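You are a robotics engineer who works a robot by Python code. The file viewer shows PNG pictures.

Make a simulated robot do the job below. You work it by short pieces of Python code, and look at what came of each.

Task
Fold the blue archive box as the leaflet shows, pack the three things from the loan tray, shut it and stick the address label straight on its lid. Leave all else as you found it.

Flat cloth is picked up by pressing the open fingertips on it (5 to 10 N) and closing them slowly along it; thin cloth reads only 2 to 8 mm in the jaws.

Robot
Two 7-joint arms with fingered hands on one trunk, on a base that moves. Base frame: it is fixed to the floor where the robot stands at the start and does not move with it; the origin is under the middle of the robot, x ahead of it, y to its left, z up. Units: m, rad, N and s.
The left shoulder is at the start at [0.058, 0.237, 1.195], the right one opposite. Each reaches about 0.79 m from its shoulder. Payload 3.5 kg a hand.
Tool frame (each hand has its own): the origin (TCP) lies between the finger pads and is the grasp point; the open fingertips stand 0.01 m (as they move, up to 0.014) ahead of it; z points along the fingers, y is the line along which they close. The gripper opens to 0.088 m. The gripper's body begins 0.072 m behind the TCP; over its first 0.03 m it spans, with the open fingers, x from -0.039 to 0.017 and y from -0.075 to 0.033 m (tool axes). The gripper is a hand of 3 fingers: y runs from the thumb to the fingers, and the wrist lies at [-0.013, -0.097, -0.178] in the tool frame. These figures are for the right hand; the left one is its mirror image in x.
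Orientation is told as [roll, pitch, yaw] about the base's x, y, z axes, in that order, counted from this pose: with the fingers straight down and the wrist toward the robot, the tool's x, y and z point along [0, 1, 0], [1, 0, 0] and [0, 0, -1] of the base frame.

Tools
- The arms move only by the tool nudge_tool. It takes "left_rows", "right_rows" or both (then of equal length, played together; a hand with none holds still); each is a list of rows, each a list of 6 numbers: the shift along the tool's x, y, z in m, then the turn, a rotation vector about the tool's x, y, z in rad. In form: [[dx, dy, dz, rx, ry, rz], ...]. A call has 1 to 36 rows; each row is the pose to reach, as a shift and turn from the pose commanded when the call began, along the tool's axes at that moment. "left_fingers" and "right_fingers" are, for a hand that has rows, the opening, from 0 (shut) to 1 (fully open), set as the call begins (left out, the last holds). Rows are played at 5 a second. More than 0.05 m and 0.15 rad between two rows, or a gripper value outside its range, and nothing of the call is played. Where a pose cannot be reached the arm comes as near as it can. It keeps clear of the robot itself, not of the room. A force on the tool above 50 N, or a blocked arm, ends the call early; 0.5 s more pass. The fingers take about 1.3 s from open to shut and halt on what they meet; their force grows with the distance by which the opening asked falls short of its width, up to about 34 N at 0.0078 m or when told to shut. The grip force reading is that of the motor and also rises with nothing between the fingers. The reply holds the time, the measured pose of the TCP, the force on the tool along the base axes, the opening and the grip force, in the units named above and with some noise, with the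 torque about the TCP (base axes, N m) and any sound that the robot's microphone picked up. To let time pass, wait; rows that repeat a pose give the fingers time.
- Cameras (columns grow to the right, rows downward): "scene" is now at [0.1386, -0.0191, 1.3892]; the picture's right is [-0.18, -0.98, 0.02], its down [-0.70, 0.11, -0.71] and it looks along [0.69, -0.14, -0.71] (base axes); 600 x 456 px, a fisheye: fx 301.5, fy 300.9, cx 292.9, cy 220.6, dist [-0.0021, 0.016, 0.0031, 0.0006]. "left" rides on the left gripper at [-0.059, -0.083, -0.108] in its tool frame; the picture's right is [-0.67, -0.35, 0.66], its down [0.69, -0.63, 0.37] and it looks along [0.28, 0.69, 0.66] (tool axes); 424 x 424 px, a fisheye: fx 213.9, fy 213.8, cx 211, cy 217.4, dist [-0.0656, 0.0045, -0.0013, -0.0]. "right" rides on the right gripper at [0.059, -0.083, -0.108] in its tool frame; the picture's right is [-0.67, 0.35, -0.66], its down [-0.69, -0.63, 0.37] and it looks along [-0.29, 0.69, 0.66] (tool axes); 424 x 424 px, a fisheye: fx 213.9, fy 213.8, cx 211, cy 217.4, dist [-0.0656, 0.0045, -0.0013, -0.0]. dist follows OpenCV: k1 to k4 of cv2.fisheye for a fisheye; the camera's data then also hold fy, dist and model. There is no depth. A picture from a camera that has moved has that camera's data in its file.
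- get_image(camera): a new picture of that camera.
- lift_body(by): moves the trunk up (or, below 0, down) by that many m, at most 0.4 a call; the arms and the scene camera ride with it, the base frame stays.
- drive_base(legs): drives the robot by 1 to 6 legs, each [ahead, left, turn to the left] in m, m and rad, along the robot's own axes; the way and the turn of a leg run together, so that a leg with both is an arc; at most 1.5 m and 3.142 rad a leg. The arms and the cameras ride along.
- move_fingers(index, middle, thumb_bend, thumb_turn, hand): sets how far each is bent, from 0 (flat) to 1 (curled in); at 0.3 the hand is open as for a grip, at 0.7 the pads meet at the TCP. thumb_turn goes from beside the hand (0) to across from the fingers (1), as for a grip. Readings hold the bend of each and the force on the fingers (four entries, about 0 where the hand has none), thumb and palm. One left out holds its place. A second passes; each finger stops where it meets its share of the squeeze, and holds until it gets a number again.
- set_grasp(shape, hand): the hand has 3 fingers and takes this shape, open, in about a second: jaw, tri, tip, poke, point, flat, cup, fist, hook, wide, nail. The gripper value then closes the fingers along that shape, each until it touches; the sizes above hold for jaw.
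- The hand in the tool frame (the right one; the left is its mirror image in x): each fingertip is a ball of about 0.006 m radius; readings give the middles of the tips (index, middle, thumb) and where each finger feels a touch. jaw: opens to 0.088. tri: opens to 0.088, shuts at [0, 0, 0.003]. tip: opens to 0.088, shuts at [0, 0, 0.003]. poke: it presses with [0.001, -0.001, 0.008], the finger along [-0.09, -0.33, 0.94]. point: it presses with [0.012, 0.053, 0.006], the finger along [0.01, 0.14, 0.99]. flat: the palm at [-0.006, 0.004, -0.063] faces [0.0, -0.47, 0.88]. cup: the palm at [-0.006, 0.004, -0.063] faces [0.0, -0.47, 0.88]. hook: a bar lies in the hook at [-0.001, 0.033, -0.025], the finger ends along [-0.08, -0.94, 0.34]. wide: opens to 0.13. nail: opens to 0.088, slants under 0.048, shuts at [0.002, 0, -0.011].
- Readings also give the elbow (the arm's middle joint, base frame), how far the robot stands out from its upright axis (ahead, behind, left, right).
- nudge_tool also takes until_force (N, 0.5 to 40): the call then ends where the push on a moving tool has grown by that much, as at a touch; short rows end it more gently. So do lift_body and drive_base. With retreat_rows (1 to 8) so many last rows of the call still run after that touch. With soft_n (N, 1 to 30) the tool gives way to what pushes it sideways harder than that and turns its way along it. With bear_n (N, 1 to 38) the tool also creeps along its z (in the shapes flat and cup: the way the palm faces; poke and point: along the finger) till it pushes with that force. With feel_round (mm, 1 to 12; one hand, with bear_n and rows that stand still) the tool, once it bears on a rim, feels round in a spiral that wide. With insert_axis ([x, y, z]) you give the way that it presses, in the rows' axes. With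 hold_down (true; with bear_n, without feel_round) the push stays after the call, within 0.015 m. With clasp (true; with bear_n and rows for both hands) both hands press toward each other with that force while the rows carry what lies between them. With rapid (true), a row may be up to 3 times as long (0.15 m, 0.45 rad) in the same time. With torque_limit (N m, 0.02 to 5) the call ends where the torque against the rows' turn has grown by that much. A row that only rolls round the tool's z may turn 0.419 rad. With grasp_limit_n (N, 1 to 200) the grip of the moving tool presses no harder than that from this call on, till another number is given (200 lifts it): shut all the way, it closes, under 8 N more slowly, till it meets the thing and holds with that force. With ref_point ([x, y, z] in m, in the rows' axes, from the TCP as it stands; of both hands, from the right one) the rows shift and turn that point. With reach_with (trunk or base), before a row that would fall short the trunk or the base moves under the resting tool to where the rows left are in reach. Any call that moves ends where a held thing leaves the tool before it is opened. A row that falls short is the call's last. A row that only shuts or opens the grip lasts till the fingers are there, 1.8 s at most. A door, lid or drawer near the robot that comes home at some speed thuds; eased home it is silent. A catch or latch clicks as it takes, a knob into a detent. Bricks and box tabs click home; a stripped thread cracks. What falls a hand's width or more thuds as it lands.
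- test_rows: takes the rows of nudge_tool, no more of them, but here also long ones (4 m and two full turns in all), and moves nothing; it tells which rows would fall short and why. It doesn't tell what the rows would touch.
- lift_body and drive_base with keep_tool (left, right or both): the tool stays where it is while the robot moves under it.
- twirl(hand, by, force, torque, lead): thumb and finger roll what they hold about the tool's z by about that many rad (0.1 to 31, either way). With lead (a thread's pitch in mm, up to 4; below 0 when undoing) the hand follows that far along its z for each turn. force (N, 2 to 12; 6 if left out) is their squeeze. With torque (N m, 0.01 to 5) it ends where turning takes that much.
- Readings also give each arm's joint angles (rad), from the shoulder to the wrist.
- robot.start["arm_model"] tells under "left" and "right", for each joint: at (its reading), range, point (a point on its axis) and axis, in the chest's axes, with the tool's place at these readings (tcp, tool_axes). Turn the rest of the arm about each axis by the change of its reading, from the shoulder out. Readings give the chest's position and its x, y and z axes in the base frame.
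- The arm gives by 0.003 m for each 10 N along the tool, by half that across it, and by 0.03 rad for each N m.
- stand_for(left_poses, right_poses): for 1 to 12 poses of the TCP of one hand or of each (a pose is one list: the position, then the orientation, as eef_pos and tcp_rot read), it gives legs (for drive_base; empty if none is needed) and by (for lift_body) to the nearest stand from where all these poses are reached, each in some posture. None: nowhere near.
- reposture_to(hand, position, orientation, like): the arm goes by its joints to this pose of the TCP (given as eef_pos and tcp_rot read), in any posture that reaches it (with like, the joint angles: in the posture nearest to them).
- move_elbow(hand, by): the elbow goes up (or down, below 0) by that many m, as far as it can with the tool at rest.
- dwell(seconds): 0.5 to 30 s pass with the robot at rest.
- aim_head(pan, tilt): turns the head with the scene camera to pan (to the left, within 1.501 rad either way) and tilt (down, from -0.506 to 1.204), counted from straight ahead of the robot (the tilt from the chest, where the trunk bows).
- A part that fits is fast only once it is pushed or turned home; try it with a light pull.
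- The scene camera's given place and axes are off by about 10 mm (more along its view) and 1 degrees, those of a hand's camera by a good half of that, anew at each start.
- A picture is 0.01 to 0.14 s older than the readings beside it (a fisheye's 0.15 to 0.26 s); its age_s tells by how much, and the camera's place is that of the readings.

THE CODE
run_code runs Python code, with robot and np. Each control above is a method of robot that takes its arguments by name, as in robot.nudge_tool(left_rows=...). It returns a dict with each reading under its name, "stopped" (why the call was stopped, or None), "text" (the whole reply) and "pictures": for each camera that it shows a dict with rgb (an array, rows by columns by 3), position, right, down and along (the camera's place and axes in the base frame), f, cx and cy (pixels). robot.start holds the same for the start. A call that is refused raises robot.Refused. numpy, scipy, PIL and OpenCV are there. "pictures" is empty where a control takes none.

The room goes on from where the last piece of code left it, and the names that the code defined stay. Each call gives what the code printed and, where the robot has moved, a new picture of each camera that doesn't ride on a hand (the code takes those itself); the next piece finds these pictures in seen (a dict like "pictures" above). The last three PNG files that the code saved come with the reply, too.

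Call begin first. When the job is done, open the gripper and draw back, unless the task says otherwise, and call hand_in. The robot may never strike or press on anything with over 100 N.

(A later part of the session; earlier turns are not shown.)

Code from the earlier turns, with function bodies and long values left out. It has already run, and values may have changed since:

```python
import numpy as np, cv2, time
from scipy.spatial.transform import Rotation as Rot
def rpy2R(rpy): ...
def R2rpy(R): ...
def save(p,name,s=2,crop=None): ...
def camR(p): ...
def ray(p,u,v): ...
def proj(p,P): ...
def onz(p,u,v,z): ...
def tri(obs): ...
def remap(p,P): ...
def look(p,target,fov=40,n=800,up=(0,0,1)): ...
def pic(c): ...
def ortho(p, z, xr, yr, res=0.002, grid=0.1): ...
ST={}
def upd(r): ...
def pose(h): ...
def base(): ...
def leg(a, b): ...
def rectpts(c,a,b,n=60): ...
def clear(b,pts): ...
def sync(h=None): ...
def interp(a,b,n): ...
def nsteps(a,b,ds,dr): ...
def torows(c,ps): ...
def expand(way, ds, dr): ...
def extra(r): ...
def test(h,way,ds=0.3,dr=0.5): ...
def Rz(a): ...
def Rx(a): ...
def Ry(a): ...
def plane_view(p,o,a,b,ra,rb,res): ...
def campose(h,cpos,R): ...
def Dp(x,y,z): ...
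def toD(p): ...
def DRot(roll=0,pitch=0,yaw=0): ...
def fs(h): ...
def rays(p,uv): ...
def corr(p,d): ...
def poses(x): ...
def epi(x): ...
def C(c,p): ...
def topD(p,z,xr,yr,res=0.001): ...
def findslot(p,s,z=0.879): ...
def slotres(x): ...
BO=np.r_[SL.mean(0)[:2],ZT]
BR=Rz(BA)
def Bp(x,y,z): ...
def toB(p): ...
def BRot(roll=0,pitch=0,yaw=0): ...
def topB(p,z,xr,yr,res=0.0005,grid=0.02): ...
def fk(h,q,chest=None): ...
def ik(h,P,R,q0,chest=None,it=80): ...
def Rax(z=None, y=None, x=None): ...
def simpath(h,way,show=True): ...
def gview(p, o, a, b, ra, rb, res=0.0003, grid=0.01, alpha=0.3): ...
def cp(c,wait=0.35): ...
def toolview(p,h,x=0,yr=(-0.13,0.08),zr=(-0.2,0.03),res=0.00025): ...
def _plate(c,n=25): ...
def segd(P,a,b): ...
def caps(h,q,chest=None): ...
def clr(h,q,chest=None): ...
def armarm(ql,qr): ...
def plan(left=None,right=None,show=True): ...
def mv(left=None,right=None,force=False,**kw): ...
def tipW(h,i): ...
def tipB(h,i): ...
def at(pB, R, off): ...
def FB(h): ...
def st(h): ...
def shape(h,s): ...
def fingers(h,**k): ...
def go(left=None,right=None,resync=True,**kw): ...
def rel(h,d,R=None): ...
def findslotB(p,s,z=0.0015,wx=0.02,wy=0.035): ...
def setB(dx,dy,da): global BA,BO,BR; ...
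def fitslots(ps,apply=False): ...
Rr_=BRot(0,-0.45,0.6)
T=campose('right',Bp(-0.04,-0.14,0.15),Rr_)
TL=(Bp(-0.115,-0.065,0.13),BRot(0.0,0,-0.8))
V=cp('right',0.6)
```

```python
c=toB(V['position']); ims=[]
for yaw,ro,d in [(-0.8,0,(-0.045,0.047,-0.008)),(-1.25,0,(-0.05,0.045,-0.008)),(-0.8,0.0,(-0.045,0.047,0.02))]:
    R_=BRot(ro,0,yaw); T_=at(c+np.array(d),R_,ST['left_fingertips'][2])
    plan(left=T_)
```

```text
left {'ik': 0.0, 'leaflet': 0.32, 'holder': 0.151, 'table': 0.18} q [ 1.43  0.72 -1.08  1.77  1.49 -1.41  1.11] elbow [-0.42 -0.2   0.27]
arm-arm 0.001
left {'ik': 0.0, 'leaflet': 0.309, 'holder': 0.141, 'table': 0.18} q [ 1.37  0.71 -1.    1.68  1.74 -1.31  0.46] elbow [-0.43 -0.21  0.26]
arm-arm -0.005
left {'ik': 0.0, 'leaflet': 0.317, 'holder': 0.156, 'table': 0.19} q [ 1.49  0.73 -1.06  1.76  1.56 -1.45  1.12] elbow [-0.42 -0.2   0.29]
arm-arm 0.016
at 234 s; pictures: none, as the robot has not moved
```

```python
fingers('left',index=0.95)
ims=[]
for yaw,ro,d in [(-0.6,0,(-0.052,0.04,0.0)),(-0.1,0,(-0.054,0.04,0.0)),(-0.55,0.0,(-0.052,0.04,0.022))]:
    R_=BRot(ro,0,yaw); T_=at(c+np.array(d),R_,ST['left_fingertips'][2])
    res,aa=plan(left=T_)
    if aa<0.0: continue
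    r=mv(left=T_,until_force=3,ds=0.01,force=True)
    V=cp('right',0.6); ims.append(look(V,tipW('left',2),30,500))
save(np.hstack(ims),'b.png',1)
```

```text
left {'ik': 0.0, 'leaflet': 0.325, 'holder': 0.154, 'table': 0.185} q [ 1.48  0.74 -1.12  1.83  1.46 -1.53  1.42] elbow [-0.42 -0.2   0.29]
arm-arm 0.016
left {'ik': 0.0, 'leaflet': 0.288, 'holder': 0.168, 'table': 0.189} q [ 1.61  0.69 -1.26  1.83  1.55 -1.85  2.11] elbow [-0.4  -0.2   0.32]
arm-arm 0.02
left {'ik': 0.0, 'leaflet': 0.299, 'holder': 0.177, 'table': 0.197} q [ 1.52  0.75 -1.1   1.84  1.52 -1.6   1.49] elbow [-0.42 -0.2   0.3 ]
arm-arm 0.03
at 241 s; pictures: scene, b.png
```

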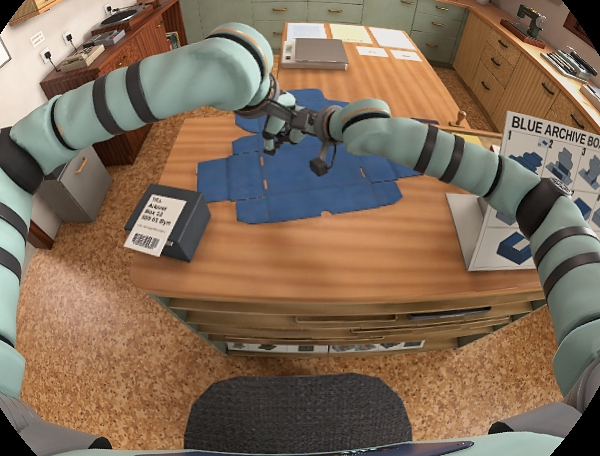

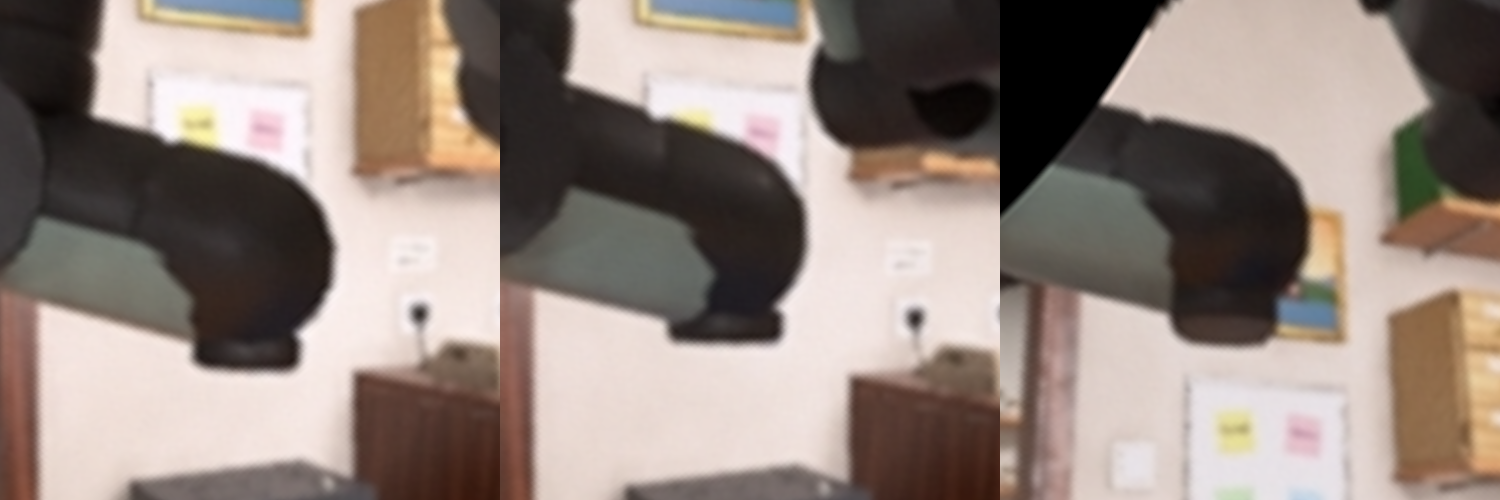

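```python
r=mv(left=(Bp(-0.16,-0.03,0.14),BRot(0,0,-0.9)))
r=mv(right=[(Bp(0.0,-0.12,0.13),BRot()),(Bp(0.05,-0.14,0.08),BRot())])
shape('left','jaw'); shape('right','nail'); r=go(right=(None,None),left=(None,None),rf=0.4,lf=0.8,hold=4); fingers('right',index=0.95); print(fs('left'),fs('right'))
fitslots([cp('scene')],True)
RL=BRot(0,0,-1.3)
r=mv(left=[(Bp(-0.05,0.028,0.06),RL),(Bp(-0.05,0.028,0.02),RL)])
r=go(left=rel('left',(0,0,-0.02)),ds=0.002,until_force=3,quiet=True)
r=go(left=(None,None),hold=8,bear_n=22,hold_down=True); st('left'); print(ST['left_finger forces'])
```

```text
([0.38, 0.38, 0.38, 0.99], [[-0.0051, 0.0408, 0.0037], [0.0091, 0.0415, 0.0026], [0.0001, -0.0419, 0.0027]], [0.0, 0.1, 0.0, 0.1, 0.0, 0.0], 0.1, 0.0707) ([0.93, 0.93, 0.43, 1.0], [[0.0038, -0.0109, -0.0377], [-0.007, -0.0037, -0.0402], [0.0002, -0.0239, -0.0111]], [0.0, 0.0, 0.0, 0.1, 0.0, 0.0], 0.0, 0.0149)
3 [[-0.3, 1.4], [0.2, 0.7], [1.6, -0.1]]
shift [0.0004 0.0005] angle deg -0.2980720808463408
left tcp [-0.0478  0.0284  0.0101] tips [[-0.007, 0.0343, 0.0071], [-0.0115, 0.0482, 0.0061], [-0.0881, 0.0174, 0.0066]] F [-2.8  1.9 22.1] ff [0.1, 17.7, 0.0, 0.1] bend [0.38, 0.39, 0.37, 0.98]
[0.1, 17.7, 0.0, 0.1, 4.4, 0.0]
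at 257 s; pictures: scene
```

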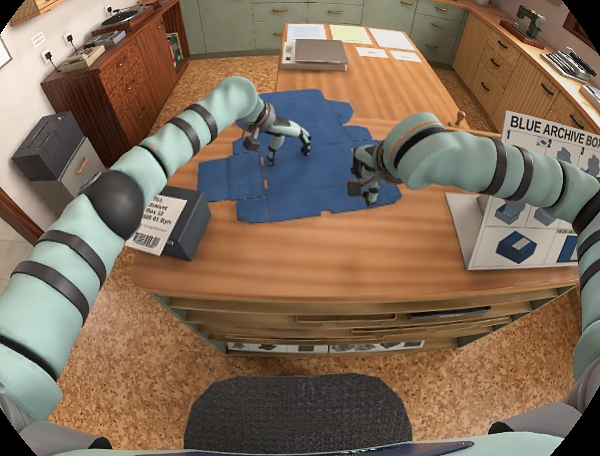

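```python
TH=np.array(ST['right_fingertips'][2]); RR=BRot()
r=mv(right=[at((0.025,-0.15,0.03),RR,TH),at((0.025,-0.146,0.012),RR,TH)])
r=go(right=rel('right',(0,0,-0.015)),resync=False,ds=0.001,until_force=2,quiet=True)
r=go(right=(None,None),hold=5,bear_n=2.5); st('right')
def rd(h='right',i=2): print(tipB(h,i),FB(h).round(1),ST[h+'_finger forces'],ST[h+'_bend'])
for i in range(12):
    r=go(right=rel('right',(0,0.0015,0)),resync=False,hold=2); rd()
    if FB('right')[1]<-8: break
for i in range(4):
    r=go(right=rel('right',(0,0.0002,0.0015)),resync=False,hold=2); rd()
V=cp('right'); save(look(V,tipW('right',2),50),'a.png',1)
```

```text
right tcp [ 0.0253 -0.1211 -0.0074] tips [[0.0208, -0.1309, 0.0329], [0.0322, -0.1249, 0.0328], [0.0257, -0.1452, 0.0045]] F [ 0.1 -0.4  2.4] ff [0.0, 0.0, 0.0, 0.0] bend [0.95, 0.93, 0.43, 1.0]
[ 0.0255 -0.1448  0.0045] [-0.1 -1.5  4. ] [0.1, 0.0, 0.0, 0.0, 4.1, 0.0] [0.95, 0.93, 0.43, 1.0]
[ 0.0253 -0.1434  0.0057] [-0.1 -0.5  3.2] [0.0, 0.1, 0.1, 0.0, 2.2, 0.1] [0.95, 0.93, 0.43, 1.0]
[ 0.0245 -0.1407  0.0045] [-0.3 -0.9  1.8] [0.1, 0.1, 0.1, 0.0, 1.9, 0.1] [0.95, 0.93, 0.43, 1.0]
[ 0.0239 -0.1403  0.0056] [ 0.4 -1.6  3.8] [0.1, 0.0, 0.0, 0.0, 3.8, 0.0] [0.95, 0.93, 0.43, 1.0]
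[ 0.0236 -0.1384  0.0049] [ 0.9 -1.6  2.5] [0.0, 0.0, 0.0, 0.0, 3.0, 0.1] [0.95, 0.93, 0.42, 1.0]
[ 0.0237 -0.1381  0.0035] [ 0.6 -4.2  5.1] [0.0, 0.0, 0.0, 0.1, 7.5, 0.1] [0.95, 0.93, 0.42, 1.0]
[ 0.0247 -0.1365  0.0046] [-0.4 -5.9  5.1] [0.1, 0.0, 0.0, 0.1, 9.0, 0.0] [0.95, 0.93, 0.41, 1.0]
[ 0.0244 -0.138   0.0041] [ 0.2 -6.8  4.9] [0.0, 0.0, 0.0, 0.0, 9.9, 0.0] [0.95, 0.93, 0.4, 1.0]
[ 0.0248 -0.1373  0.0039] [ 0.8 -9.8  6.7] [0.0, 0.0, 0.1, 0.1, 13.8, 0.0] [0.95, 0.93, 0.4, 1.0]
[ 0.0242 -0.1369  0.0046] [ 0.2 -9.6  4.2] [0.1, 0.0, 0.0, 0.1, 12.1, 0.1] [0.95, 0.93, 0.4, 1.0]
[ 0.0243 -0.1378  0.0044] [ 1.1 -8.7  1.6] [0.0, 0.0, 0.0, 0.0, 9.3, 0.0] [0.95, 0.93, 0.4, 1.0]
[ 0.0245 -0.1357  0.0063] [ 0.8 -7.3 -0.3] [0.0, 0.0, 0.0, 0.1, 7.6, 0.0] [0.95, 0.93, 0.39, 1.0]
[ 0.0246 -0.136   0.0075] [ 2.2 -7.8 -0.3] [0.0, 0.0, 0.0, 0.0, 8.6, 0.0] [0.95, 0.93, 0.39, 1.0]
at 273 s; pictures: scene, a.png
```

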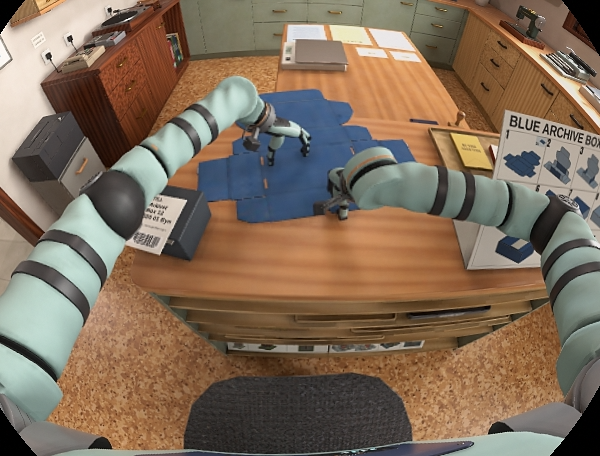

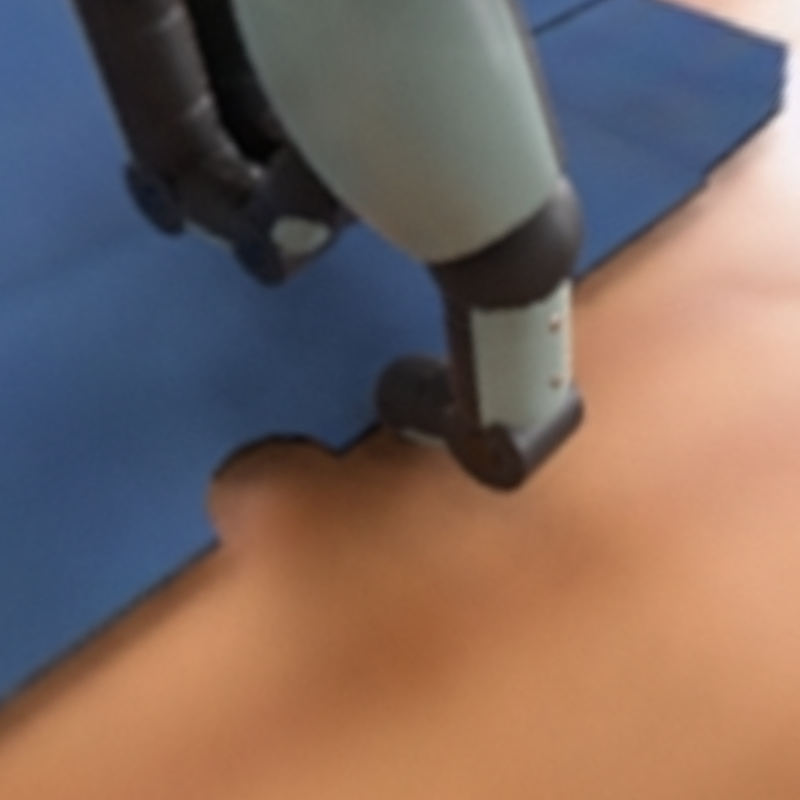

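```python
th=np.radians(3.0); rr=0.0665
for i in range(12):
    rad=np.array([0,-np.cos(th),np.sin(th)]); F=FB('right'); Fr=F@rad; Ft=F@np.array([0,np.sin(th),np.cos(th)])
    th2=th+np.radians(2.0 if i<4 else 3.0); rad2=np.array([0,-np.cos(th2),np.sin(th2)])
    d=rr*(rad2-rad)-rad2*np.clip((7-Fr)*0.0003,-0.001,0.001)
    r=go(right=rel('right',d),resync=False,hold=2); th=th2
    print(round(np.degrees(th)),round(Fr,1),round(Ft,1),end=' | '); rd()
    if ST['right_finger forces'][4]<0.15: print('lost'); break
V=cp('right'); save(look(V,tipW('right',2),70),'a.png',1); V=cp('left',0); save(look(V,tipW('right',2),50),'b.png',1)
```

```text
5 7.8 -0.7 | [ 0.024 -0.136  0.008] [ 0.9 -9.7 -0.3] [0.1, 0.0, 0.0, 0.0, 8.9, 0.1] [0.95, 0.93, 0.39, 1.0]
7 9.7 -1.1 | [ 0.0252 -0.1366  0.0116] [ 1.3 -7.  -1. ] [0.0, 0.0, 0.0, 0.0, 6.3, 0.0] [0.95, 0.93, 0.39, 1.0]
9 6.8 -1.8 | [ 0.0243 -0.1366  0.0142] [ 2.  -6.1 -0.8] [0.1, 0.0, 0.0, 0.0, 6.2, 0.0] [0.95, 0.93, 0.39, 1.0]
11 5.9 -1.7 | [ 0.0227 -0.1314  0.019 ] [ 0.2  0.2 -0.7] [0.1, 0.1, 0.0, 0.0, 0.0, 0.0] [0.95, 0.93, 0.42, 1.0]
lost
at 276 s; pictures: scene, a.png, b.png
```

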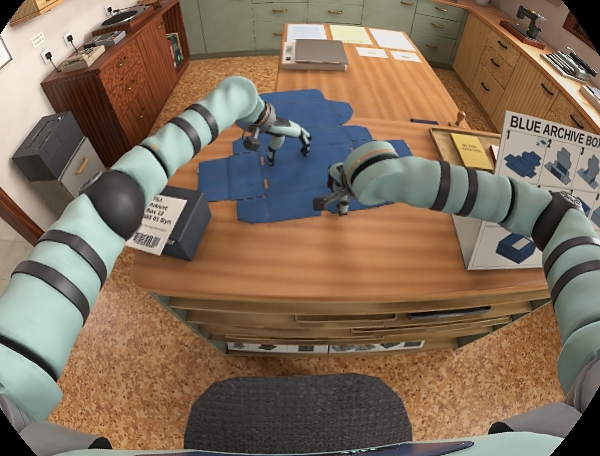

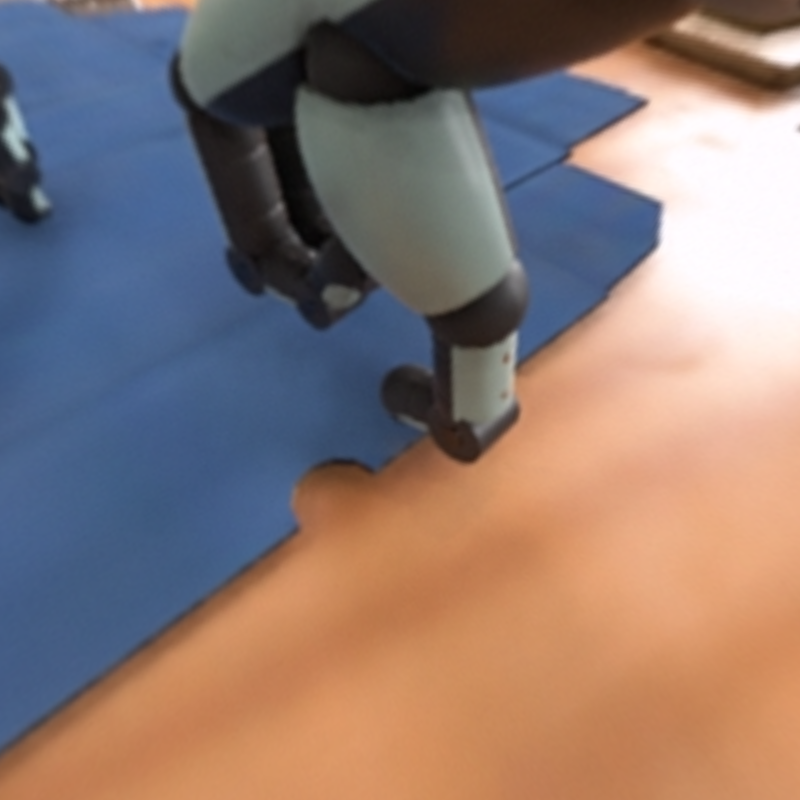

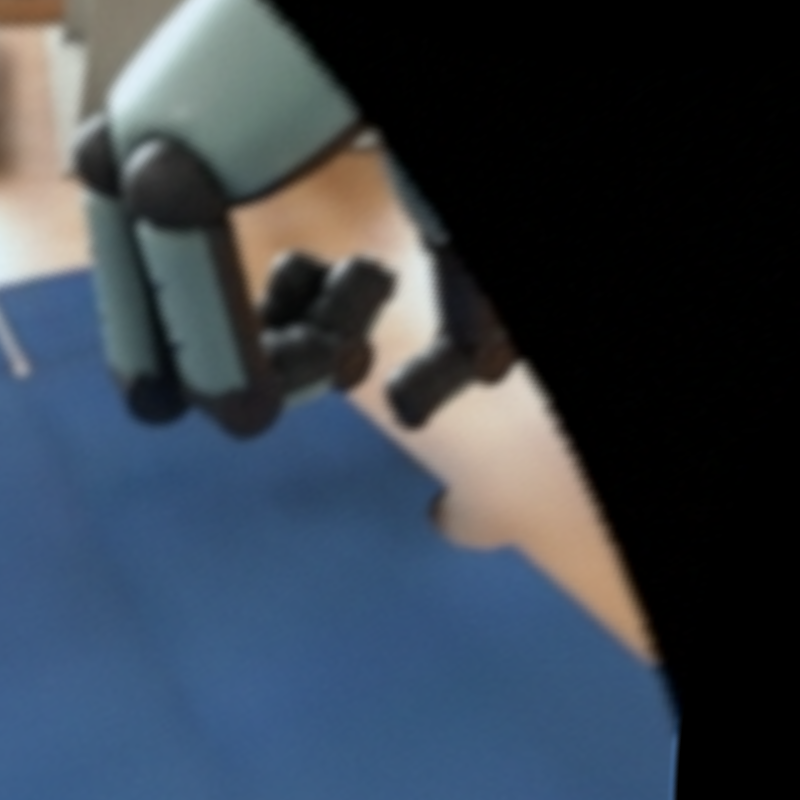

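```python
r=go(left=(None,None),hold=6,bear_n=30,hold_down=True); st('left'); print(ST['left_finger forces'])
r=mv(right=[at((0.022,-0.15,0.02),RR,TH),at((0.022,-0.145,0.012),RR,TH)])
r=go(right=rel('right',(0,0,-0.015)),resync=False,ds=0.001,until_force=2,quiet=True)
r=go(right=(None,None),hold=5,bear_n=2.5); st('right')
def rd(h='right',i=2): print(tipB(h,i),FB(h).round(1),ST[h+'_finger forces'][i if i<2 else 4],ST[h+'_bend'][i],ST[h+'_fingertips'][i])
for i in range(14):
    F=FB('right'); dz=0.0005 if F[2]>4 else 0
    r=go(right=rel('right',(0,0.002,dz)),resync=False,hold=2); rd()
    if FB('right')[1]<-14.5: break
V=cp('left'); save(look(V,tipW('right',2),25,600),'b.png',1)
```

```text
left tcp [-0.0489  0.0267  0.0098] tips [[-0.0108, 0.0323, 0.0067], [-0.0135, 0.0464, 0.0072], [-0.0896, 0.017, 0.0075]] F [-2.   1.4 30.4] ff [9.3, 8.3, 0.0, 0.0] bend [0.4, 0.4, 0.39, 0.99]
[9.3, 8.3, 0.0, 0.0, 13.4, 0.1]
right tcp [ 0.0245 -0.1204 -0.0072] tips [[0.0201, -0.1301, 0.0331], [0.0314, -0.124, 0.033], [0.0248, -0.1455, 0.0045]] F [ 0.2 -0.6  2.6] ff [0.0, 0.0, 0.0, 0.1] bend [0.95, 0.93, 0.42, 1.0]
[ 0.0248 -0.1429  0.0041] [ 0.  -0.2  2.6] 3.3 0.42 [-0.0003, -0.0251, -0.0116]
[ 0.0246 -0.1411  0.0039] [ 0.6 -1.9  3.9] 3.6 0.42 [-0.0003, -0.0251, -0.0116]
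[ 0.0245 -0.1405  0.0036] [ 0.6 -1.2  5.6] 5.2 0.42 [-0.0003, -0.0251, -0.0116]
[ 0.0235 -0.1386  0.0048] [ 0.4 -4.   4.7] 5.1 0.42 [0.001, -0.0254, -0.012]
[ 0.0227 -0.1374  0.0059] [ 0.7 -4.7  5.9] 7.8 0.41 [0.001, -0.0254, -0.012]
[ 0.023  -0.1357  0.0045] [ 1.2 -8.4  4. ] 10.8 0.4 [0.0009, -0.0261, -0.0107]
[ 0.0242 -0.1362  0.0046] [  0.3 -11.9   4. ] 13.6 0.39 [0.0001, -0.0281, -0.0101]
[ 0.0247 -0.1354  0.0057] [  1.4 -13.9   6.3] 17.0 0.38 [0.0001, -0.0281, -0.0101]
[ 0.0231 -0.1363  0.0049] [  1.1 -15.    6.7] 18.8 0.38 [0.0016, -0.0286, -0.0098]
at 290 s; pictures: scene, b.png
```

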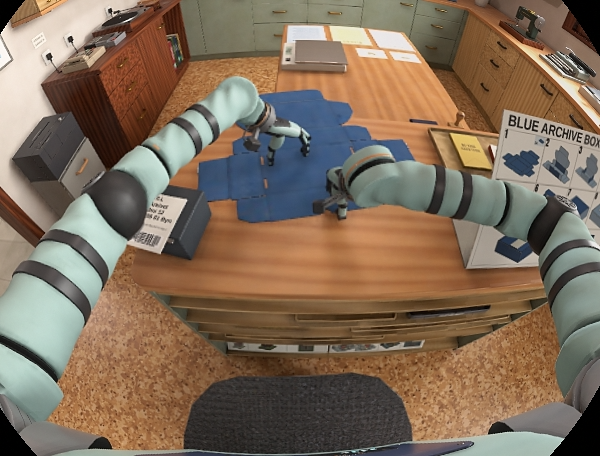

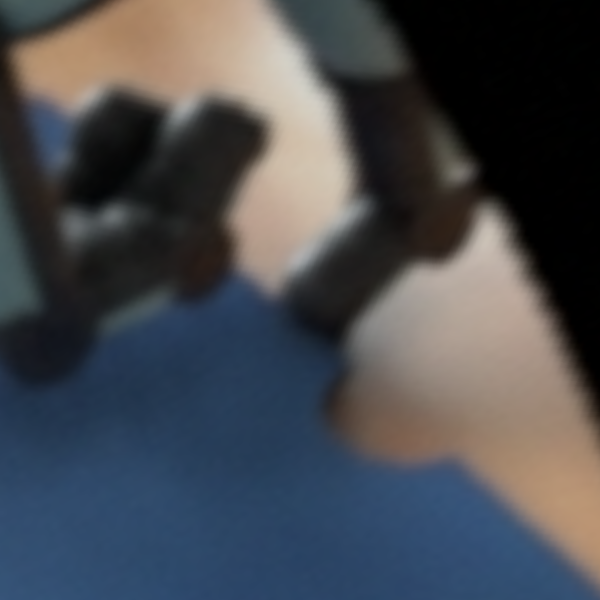

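```python
r=go(right=rel('right',(0,0.0003,0.0035)),resync=False); rd()
th=0.0; rr=0.0665
for i in range(16):
    rad=np.array([0,-np.cos(th),np.sin(th)]); F=FB('right'); Fr=F@rad; Ft=F@np.array([0,np.sin(th),np.cos(th)])
    th2=th+np.radians(3.0); rad2=np.array([0,-np.cos(th2),np.sin(th2)])
    d=rr*(rad2-rad)-rad2*np.clip((14-Fr)*0.0003,-0.001,0.001)
    print(round(np.degrees(th)),round(Fr,1),round(Ft,1),end=' | ')
    r=go(right=rel('right',d),resync=False); th=th2; rd()
    if ST['right_finger forces'][4]<0.15: print('lost'); break
V=cp('right'); save(look(V,tipW('right',2),70),'a.png',1); V=cp('left',0); save(look(V,tipW('right',2),50),'b.png',1)
```

```text
[ 0.0237 -0.1347  0.0053] [  2.4 -13.4   1.1] 13.8 0.38 [0.0006, -0.0284, -0.0087]
0 13.4 1.1 | [ 0.0246 -0.1339  0.0087] [  1.  -12.    0.3] 12.9 0.38 [0.0006, -0.0284, -0.0087]
3 12.0 -0.3 | [ 0.0242 -0.1328  0.0114] [  1.9 -12.7  -0.2] 12.3 0.38 [0.0006, -0.0284, -0.0087]
6 12.7 -1.5 | [ 0.0239 -0.1342  0.0145] [  1.6 -13.5  -1.6] 14.3 0.38 [0.0005, -0.0302, -0.0092]
9 13.1 -3.7 | [ 0.0238 -0.1324  0.0182] [  2.4 -14.   -0.9] 14.4 0.38 [0.0005, -0.0302, -0.0092]
12 13.5 -3.8 | [ 0.0257 -0.1322  0.0219] [  2.7 -12.3  -0.7] 12.9 0.38 [0.0005, -0.0302, -0.0092]
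15 11.7 -3.9 | [ 0.0245 -0.1312  0.0228] [  2.7 -13.4  -0.7] 13.3 0.38 [0.0005, -0.0302, -0.0092]
18 12.5 -4.8 | [ 0.0246 -0.1301  0.0284] [  3.2 -14.3   0.5] 14.2 0.38 [0.0005, -0.0302, -0.0092]
21 13.5 -4.6 | [ 0.0239 -0.1285  0.0326] [  2.1 -14.6   0.6] 13.9 0.38 [0.0005, -0.0302, -0.0092]
24 13.6 -5.4 | [ 0.0243 -0.1267  0.0358] [  2.9 -14.2   1.2] 13.8 0.38 [0.0005, -0.0302, -0.0092]
27 13.2 -5.4 | [ 0.0228 -0.1263  0.0369] [  4.6 -16.2   2.7] 14.9 0.38 [0.0005, -0.0302, -0.0092]
30 15.4 -5.8 | [ 0.0248 -0.1229  0.0418] [  3.3 -14.9   3.1] 14.8 0.38 [-0.0013, -0.0297, -0.0091]
33 14.1 -5.5 | [ 0.0237 -0.1203  0.0459] [  2.5 -13.1   3.5] 13.2 0.38 [0.0003, -0.0291, -0.0101]
36 12.7 -4.9 | [ 0.0249 -0.1186  0.0495] [  1.2 -13.8   4.9] 13.8 0.38 [0.0003, -0.0291, -0.0101]
39 13.8 -4.9 | [ 0.0244 -0.1176  0.0529] [  2.5 -15.5   8.4] 16.6 0.38 [0.0004, -0.0302, -0.0101]
42 17.2 -4.1 | [ 0.023  -0.113   0.0561] [  2.  -12.2   6.9] 13.9 0.38 [0.0003, -0.0292, -0.0104]
45 13.5 -3.7 | [ 0.0238 -0.1087  0.0585] [  1.9 -11.4   7.6] 12.7 0.38 [-0.0002, -0.028, -0.0096]
at 299 s; pictures: scene, a.png, b.png
```

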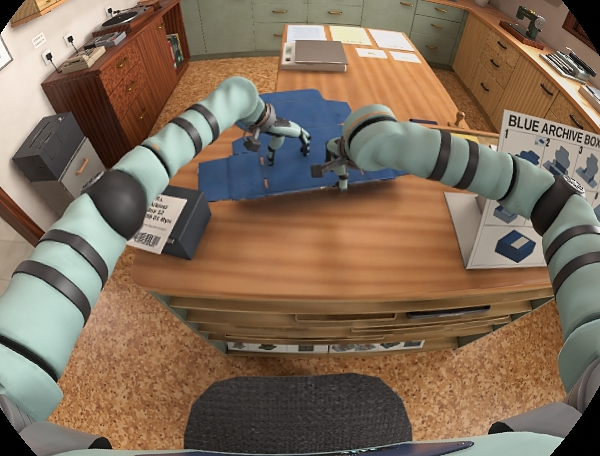

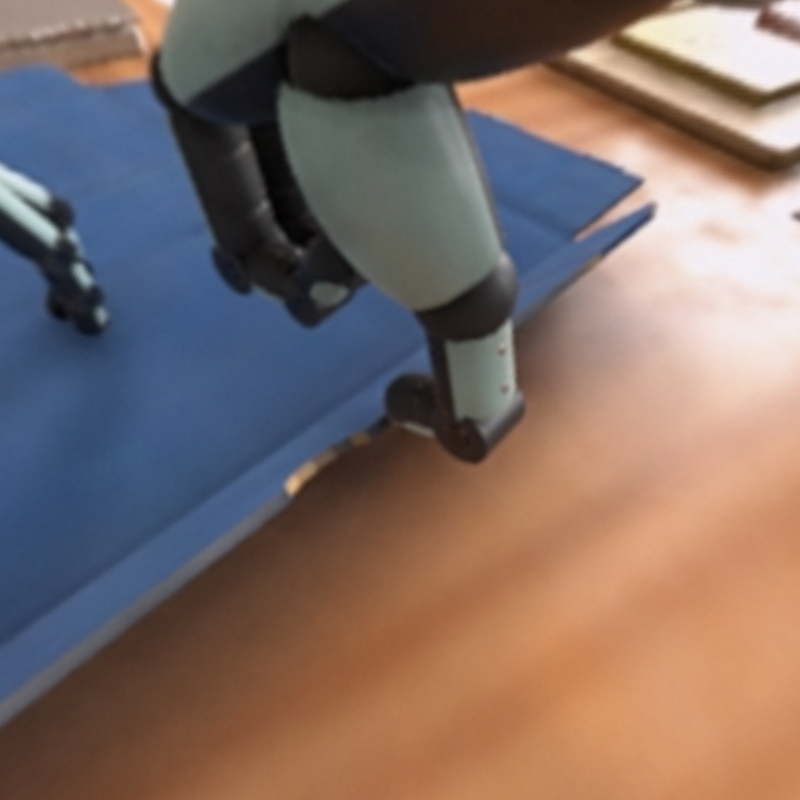

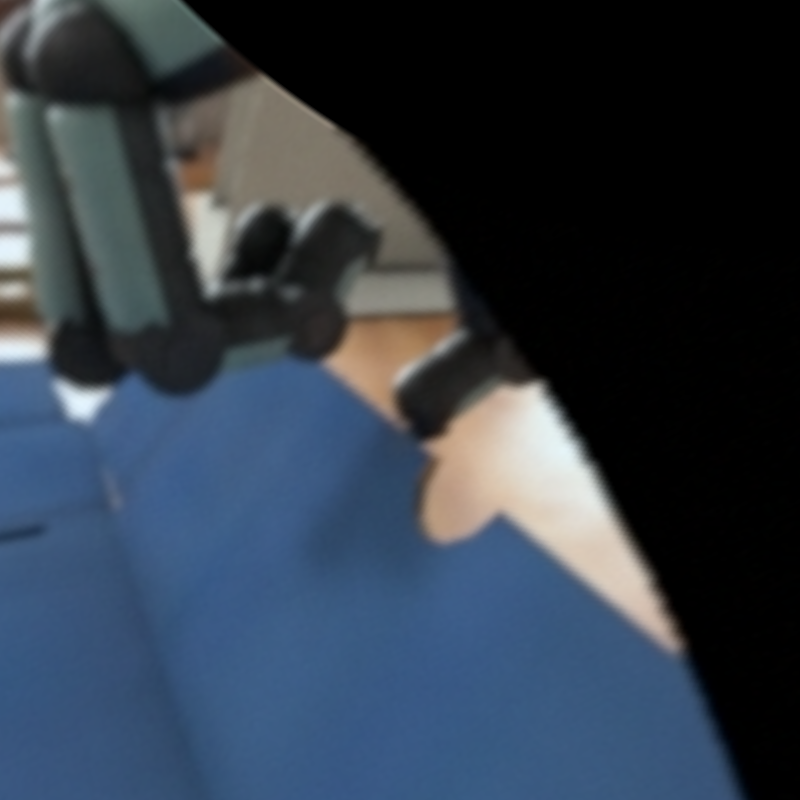

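```python
for i in range(9):
    rad=np.array([0,-np.cos(th),np.sin(th)]); F=FB('right'); Fr=F@rad; Ft=F@np.array([0,np.sin(th),np.cos(th)])
    th2=th+np.radians(4.0); rad2=np.array([0,-np.cos(th2),np.sin(th2)])
    d=rr*(rad2-rad)-rad2*np.clip((8-Fr)*0.0003,-0.001,0.001)
    print(round(np.degrees(th)),round(Fr,1),round(Ft,1),end=' | ')
    r=go(right=rel('right',d),resync=False); th=th2; rd()
    if ST['right_finger forces'][4]<0.15: print('lost'); break
V=cp('right'); save(look(V,tipW('right',2),70),'a.png',1)
```

```text
48 13.3 -3.4 | [ 0.0253 -0.1043  0.0621] [ 1.9 -9.4  7.8] 11.3 0.39 [-0.0006, -0.0272, -0.0108]
52 11.9 -2.6 | [ 0.023  -0.0947  0.0631] [ 0.3 -0.2  0.7] 0.0 0.42 [0.0009, -0.0232, -0.0111]
lost
at 300 s; pictures: scene, a.png
```

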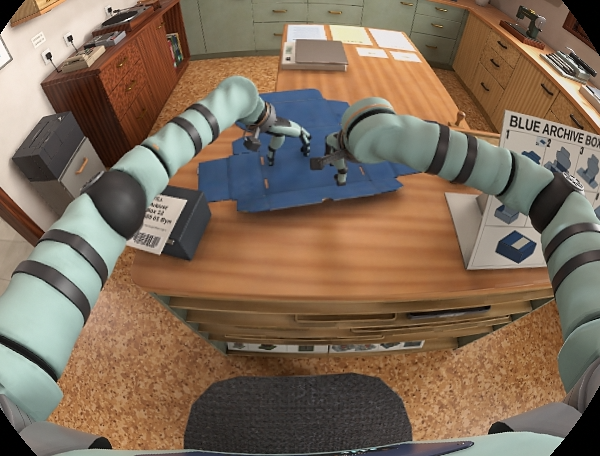

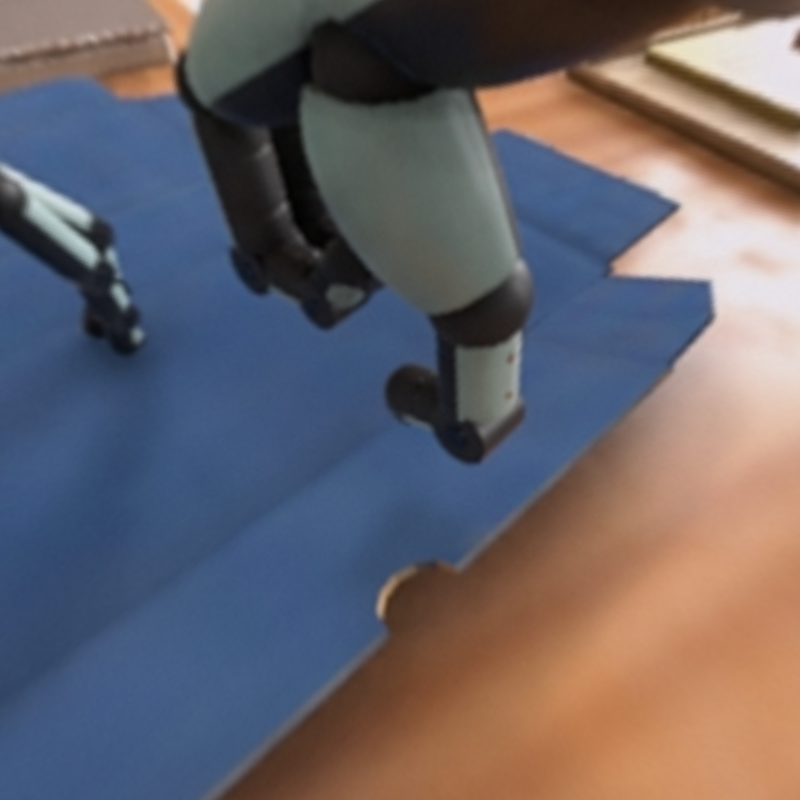

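```python
src=r'''
ANG=dict(f=0,b=0,fl=0,fr=0,bl=0,br=0,sl=0,sr=0,gl=0,gr=0,il=0,ir=0,lid=0,dl=0,dr=0,t=0)
HZ=0.000
def hinge(T,p,ax,deg):
    H=np.eye(4); R=Rot.from_rotvec(np.array(ax,float)*np.radians(deg)).as_matrix(); p=np.array([p[0],p[1],HZ]); H[:3,:3]=R; H[:3,3]=p-R@p; return T@H
def frames(A=None):
    a=dict(ANG); a.update(A or {}); T={'base':np.eye(4)}
    T['f']=hinge(T['base'],(0,-0.0675),(-1,0,0),a['f']); T['b']=hinge(T['base'],(0,0.0675),(1,0,0),a['b'])
    T['lid']=hinge(T['b'],(0,0.137),(1,0,0),a['lid']); T['t']=hinge(T['lid'],(0,0.268),(1,0,0),a['t'])
    for s,n in ((1,'r'),(-1,'l')):
        ax=(0,-s,0)
        T['f'+n]=hinge(T['f'],(s*0.111,0),ax,a['f'+n]); T['b'+n]=hinge(T['b'],(s*0.111,0),ax,a['b'+n])
        T['s'+n]=hinge(T['base'],(s*0.1145,0),ax,a['s'+n]); T['g'+n]=hinge(T['s'+n],(s*0.183,0),ax,a['g'+n]); T['i'+n]=hinge(T['g'+n],(s*0.191,0),ax,a['i'+n])
        T['d'+n]=hinge(T['lid'],(s*0.103,0),ax,a['d'+n])
    return T
POLY={'base':[(-114.5,-67.5),(114.5,-67.5),(114.5,67.5),(-114.5,67.5)],'f':[(-111,-67.5),(-111,-134),(111,-134),(111,-67.5)],'b':[(-111,67.5),(-111,137),(111,137),(111,67.5)],
 'lid':[(-103,137),(-103,268),(103,268),(103,137)],'t':[(-97,268),(-96,320),(-85,333),(85,333),(96,320),(97,268)]}
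for s,n in ((1,'r'),(-1,'l')):
    m=lambda L:[(s*x,y) for x,y in L]
    POLY['f'+n]=m([(111,-70),(173,-70),(173,-116),(147,-130),(111,-131)]); POLY['b'+n]=m([(111,71),(173,71),(173,120),(147,133),(111,134)])
    POLY['s'+n]=m([(114.5,-68),(183,-68),(183,68),(114.5,68)]); POLY['g'+n]=m([(183,-64),(191,-64),(191,64),(183,64)]); POLY['i'+n]=m([(191,-64),(256,-62),(256,62),(191,64)])
    POLY['d'+n]=m([(103,140),(128,151),(148,175),(161,198),(161,243),(103,262)])
def ppt(k,x,y,off=0.0,A=None):
    return (frames(A)[k]@np.array([x,y,HZ+off,1]))[:3]
def outline(k,T,n=12,closed=True):
    P=np.array(POLY[k],float)/1000
    if closed: P=np.vstack([P,P[:1]])
    Q=np.vstack([np.linspace(P[i],P[i+1],n) for i in range(len(P)-1)])
    Q=np.c_[Q,np.full(len(Q),HZ),np.ones(len(Q))]@T[k].T
    return Q[:,:3]@BR.T+BO
def vcam(p,target,fov,n,up=(0,0,1)):
    o=np.asarray(p['position']); a=np.asarray(target,float)-o; a/=np.linalg.norm(a); r=np.cross(a,up); r/=np.linalg.norm(r); d=np.cross(a,r); h=np.tan(np.radians(fov/2))
    def pr(P):
        q=np.asarray(P)-o; z=np.maximum(q@a,1e-3); return np.stack([(q@r/z/h+1)*(n-1)/2,(q@d/z/h+1)*(n-1)/2],-1)
    return pr
def view(p,tB=(0,0,0.03),fov=60,n=800,A=None,keys=None,ov=True,pts=(),crop=None,gain=1.0):
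    tg=Bp(*tB); im=look(p,tg,fov,n).copy(); pr=vcam(p,tg,fov,n)
    if gain!=1: im=np.clip(im.astype(float)*gain,0,255).astype(np.uint8)
    if ov:
        T=frames(A); o=im.copy()
        for k in (keys or POLY): cv2.polylines(o,[np.round(np.clip(pr(outline(k,T)),-3000,3000)*4).astype(np.int32)],False,(255,255,0),1,cv2.LINE_AA,2)
        im=(0.45*im+0.55*o).astype(np.uint8)
    for q in pts: u=pr(Bp(*q)); cv2.circle(im,(int(u[0]),int(u[1])),4,(255,0,0),1)
    if crop: im=im[int(n*crop[0]):int(n*crop[1])]
    return im
def edgescore(ps,keys,A):
    T=frames(A); tot=0
    for p in ps:
        if '_g' not in p:
            f=cv2.GaussianBlur(np.log(np.asarray(p['rgb']).astype(np.float32)+20),(0,0),0.8); p['_g']=(cv2.Sobel(f,cv2.CV_32F,1,0)/8,cv2.Sobel(f,cv2.CV_32F,0,1)/8)
        gx,gy=p['_g']
        for k in keys:
            uv=proj(p,outline(k,T,14,False)); t=np.diff(uv,axis=0); L=np.linalg.norm(t,axis=1); c=((uv[1:]+uv[:-1])/2).astype(np.float32); nrm=np.c_[-t[:,1],t[:,0]]/(L[:,None]+1e-9)
            a=cv2.remap(gx,c[None,:,0],c[None,:,1],cv2.INTER_LINEAR)[0]; b=cv2.remap(gy,c[None,:,0],c[None,:,1],cv2.INTER_LINEAR)[0]
            g=np.linalg.norm(a*nrm[:,:1]+b*nrm[:,1:],axis=1); Q=outline(k,T,14,False); W=np.linalg.norm(np.diff(Q,axis=0),axis=1)
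            tot+=(np.sqrt(np.minimum(g,0.15))*W).sum()
    return tot
def scan(ps,name,keys=None,lo=-5,hi=150,apply=True):
    g=np.arange(lo,hi,1.0); s=np.array([edgescore(ps,keys or [name],{name:x}) for x in g]); pk=[i for i in range(len(g)) if s[i]>=s[max(0,i-3):i+4].max()]; pk.sort(key=lambda i:-s[i])
    print(name,[(float(g[i]),round(float(s[i]/np.median(s)),2)) for i in pk[:3]])
    if apply: ANG[name]=float(g[pk[0]])
    return g[pk[0]]
def snap(): 
    time.sleep(0.4); return [cp('scene',0),cp('left',0),cp('right',0)]
'''
open('h11.py','w').write(src); exec(src)
r=mv(right=at((0.04,-0.17,0.07),RR,TH))
Vs=snap(); fitslots(Vs[:1],True); scan(Vs,'f',['f','fl','fr'])
save(view(Vs[0],(0,0.02,0),62,1100,crop=(0.2,0.75)),'a.png',1); save(view(Vs[2],(0.0,-0.08,0),90,800),'b.png',1)
```

```text
3 [[-0.5, 1.3], [1.4, 0.8], [-0.5, 6.3]]
shift [0.0004 0.0037] angle deg 1.4135961955982135
f [(25.0, 1.47), (50.0, 1.15), (11.0, 1.13)]
at 301 s; pictures: scene, a.png, b.png
```

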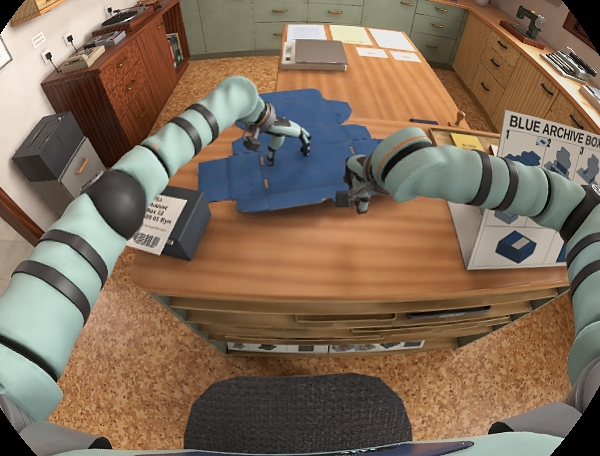

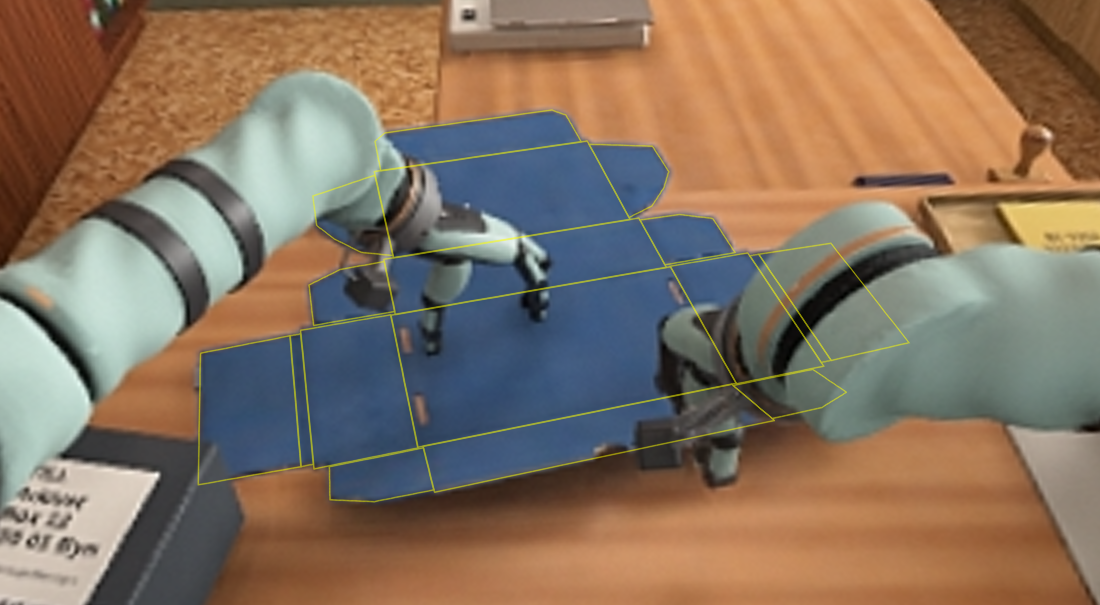

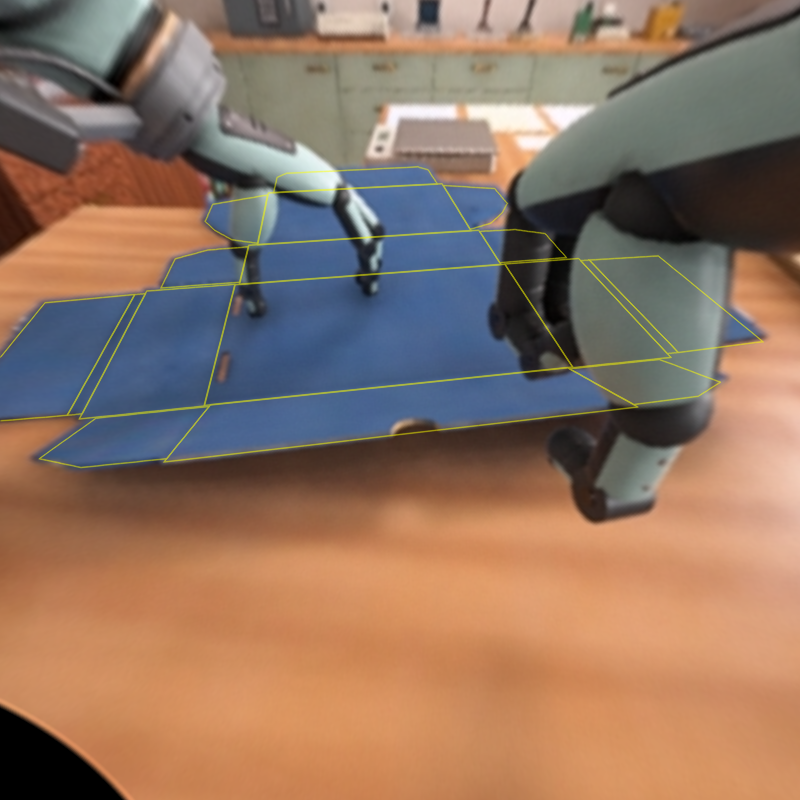

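```python
def fpt(deg,r=0.054,o=0.007,x=0.05):
    t=np.radians(deg); return np.array([x,-0.0675-r*np.cos(t)-o*np.sin(t),r*np.sin(t)-o*np.cos(t)])
TH=np.array([0.0005,-0.0245,-0.0115])
r=mv(right=[at((0.05,-0.16,0.03),RR,TH),at((0.05,-0.15,0.015),RR,TH)])
r=mv(right=at(fpt(22),RR,TH),ds=0.005); rd()
for a in list(range(30,111,10))+[115]:
    r=go(right=[at(fpt(a-5),RR,TH),at(fpt(a),RR,TH)],resync=False,hold=1); t=np.radians(a); F=FB('right')
    print(a,'Fr %.1f Ft %.1f'%(F@[0,-np.cos(t),np.sin(t)],F@[0,np.sin(t),np.cos(t)]),end=' '); rd()
Vs=snap(); scan(Vs,'f',['f','fl','fr'])
save(view(Vs[0],(0,0.02,0),62,1100,crop=(0.2,0.75)),'a.png',1); save(view(Vs[2],(0.0,-0.04,0.04),90,800),'b.png',1)
```

```text
near leaflet right 0.027
[ 0.0476 -0.1209  0.0118] [-0.3 -1.5  0.4] 1.2 0.42 [0.0011, -0.0248, -0.012]
30 Fr -0.8 Ft -1.7 [ 0.0495 -0.1205  0.0194] [-1.2 -0.1 -1.9] 1.3 0.42 [0.0009, -0.0251, -0.0109]
40 Fr -0.8 Ft -2.5 [ 0.0481 -0.1144  0.0272] [ 0.1 -1.  -2.4] 2.3 0.42 [0.0009, -0.0251, -0.0109]
50 Fr -1.4 Ft -3.9 [ 0.049  -0.1072  0.0347] [ 1.5 -2.1 -3.6] 3.7 0.41 [0.0009, -0.0251, -0.0109]
60 Fr -1.7 Ft -4.5 [ 0.0495 -0.1021  0.0402] [ 0.9 -3.1 -3.7] 4.5 0.41 [0.0009, -0.0257, -0.0109]
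70 Fr -3.0 Ft -4.4 [ 0.0479 -0.0943  0.0443] [ 1.1 -3.1 -4.3] 4.7 0.4 [0.0003, -0.0253, -0.0106]
80 Fr -1.5 Ft -4.6 [ 0.0493 -0.0861  0.0471] [ 1.6 -4.2 -2.3] 4.7 0.4 [0.0003, -0.0253, -0.0106]
90 Fr -3.9 Ft -4.1 [ 0.0482 -0.0766  0.0509] [ 0.6 -4.1 -3.9] 4.2 0.4 [0.001, -0.0255, -0.0109]
100 Fr -2.1 Ft -3.2 [ 0.0488 -0.0674  0.0529] [-0.9 -3.5 -1.5] 4.1 0.4 [0.001, -0.0255, -0.0109]
110 Fr -2.7 Ft -4.5 [ 0.0489 -0.0577  0.0517] [ 0.5 -5.2 -1. ] 4.3 0.4 [0.001, -0.0255, -0.0109]
115 Fr -2.4 Ft -3.5 [ 0.0499 -0.0547  0.0517] [ 1.  -4.2 -0.7] 4.3 0.4 [0.001, -0.0255, -0.0109]
f [(112.0, 1.29), (108.0, 1.29), (117.0, 1.27)]
at 312 s; pictures: scene, a.png, b.png
```

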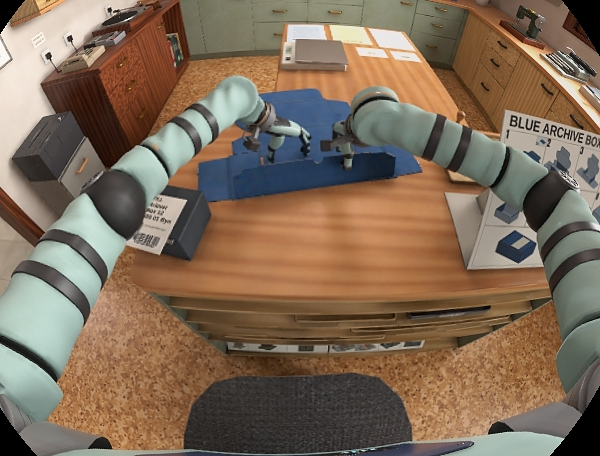

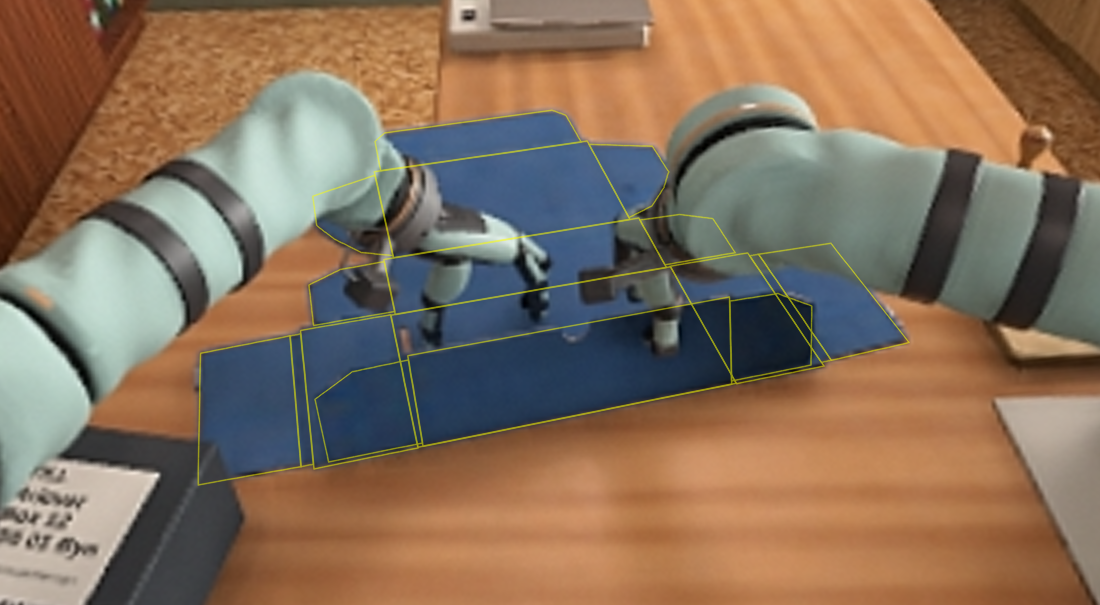

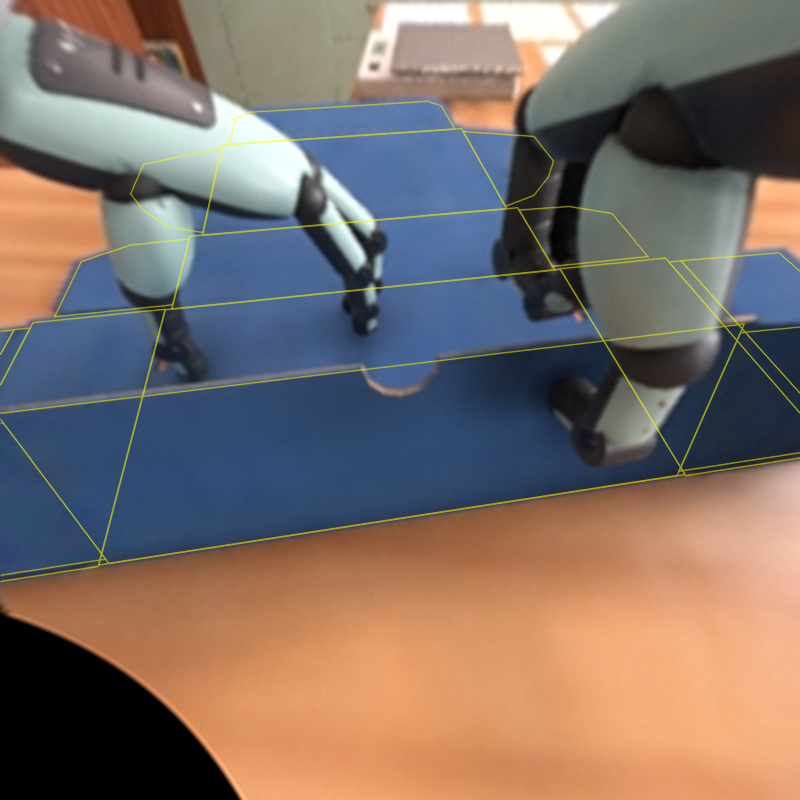

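```python
r=go(right=[at(fpt(a),RR,TH) for a in (108,100,92,84,76,68)],resync=False)
r=mv(right=at((0.05,-0.13,0.06),RR,TH))
Vs=snap(); scan(Vs,'f',['f','fl','fr'])
r=upd(robot.dwell(seconds=10)); Vs=snap(); scan(Vs,'f',['f','fl','fr'])
save(view(Vs[2],(0.0,-0.04,0.04),90,700),'b.png',1)
```

```text
f [(53.0, 1.63), (69.0, 1.4), (36.0, 1.17)]
f [(52.0, 1.69), (68.0, 1.38), (36.0, 1.18)]
at 324 s; pictures: scene, b.png
```

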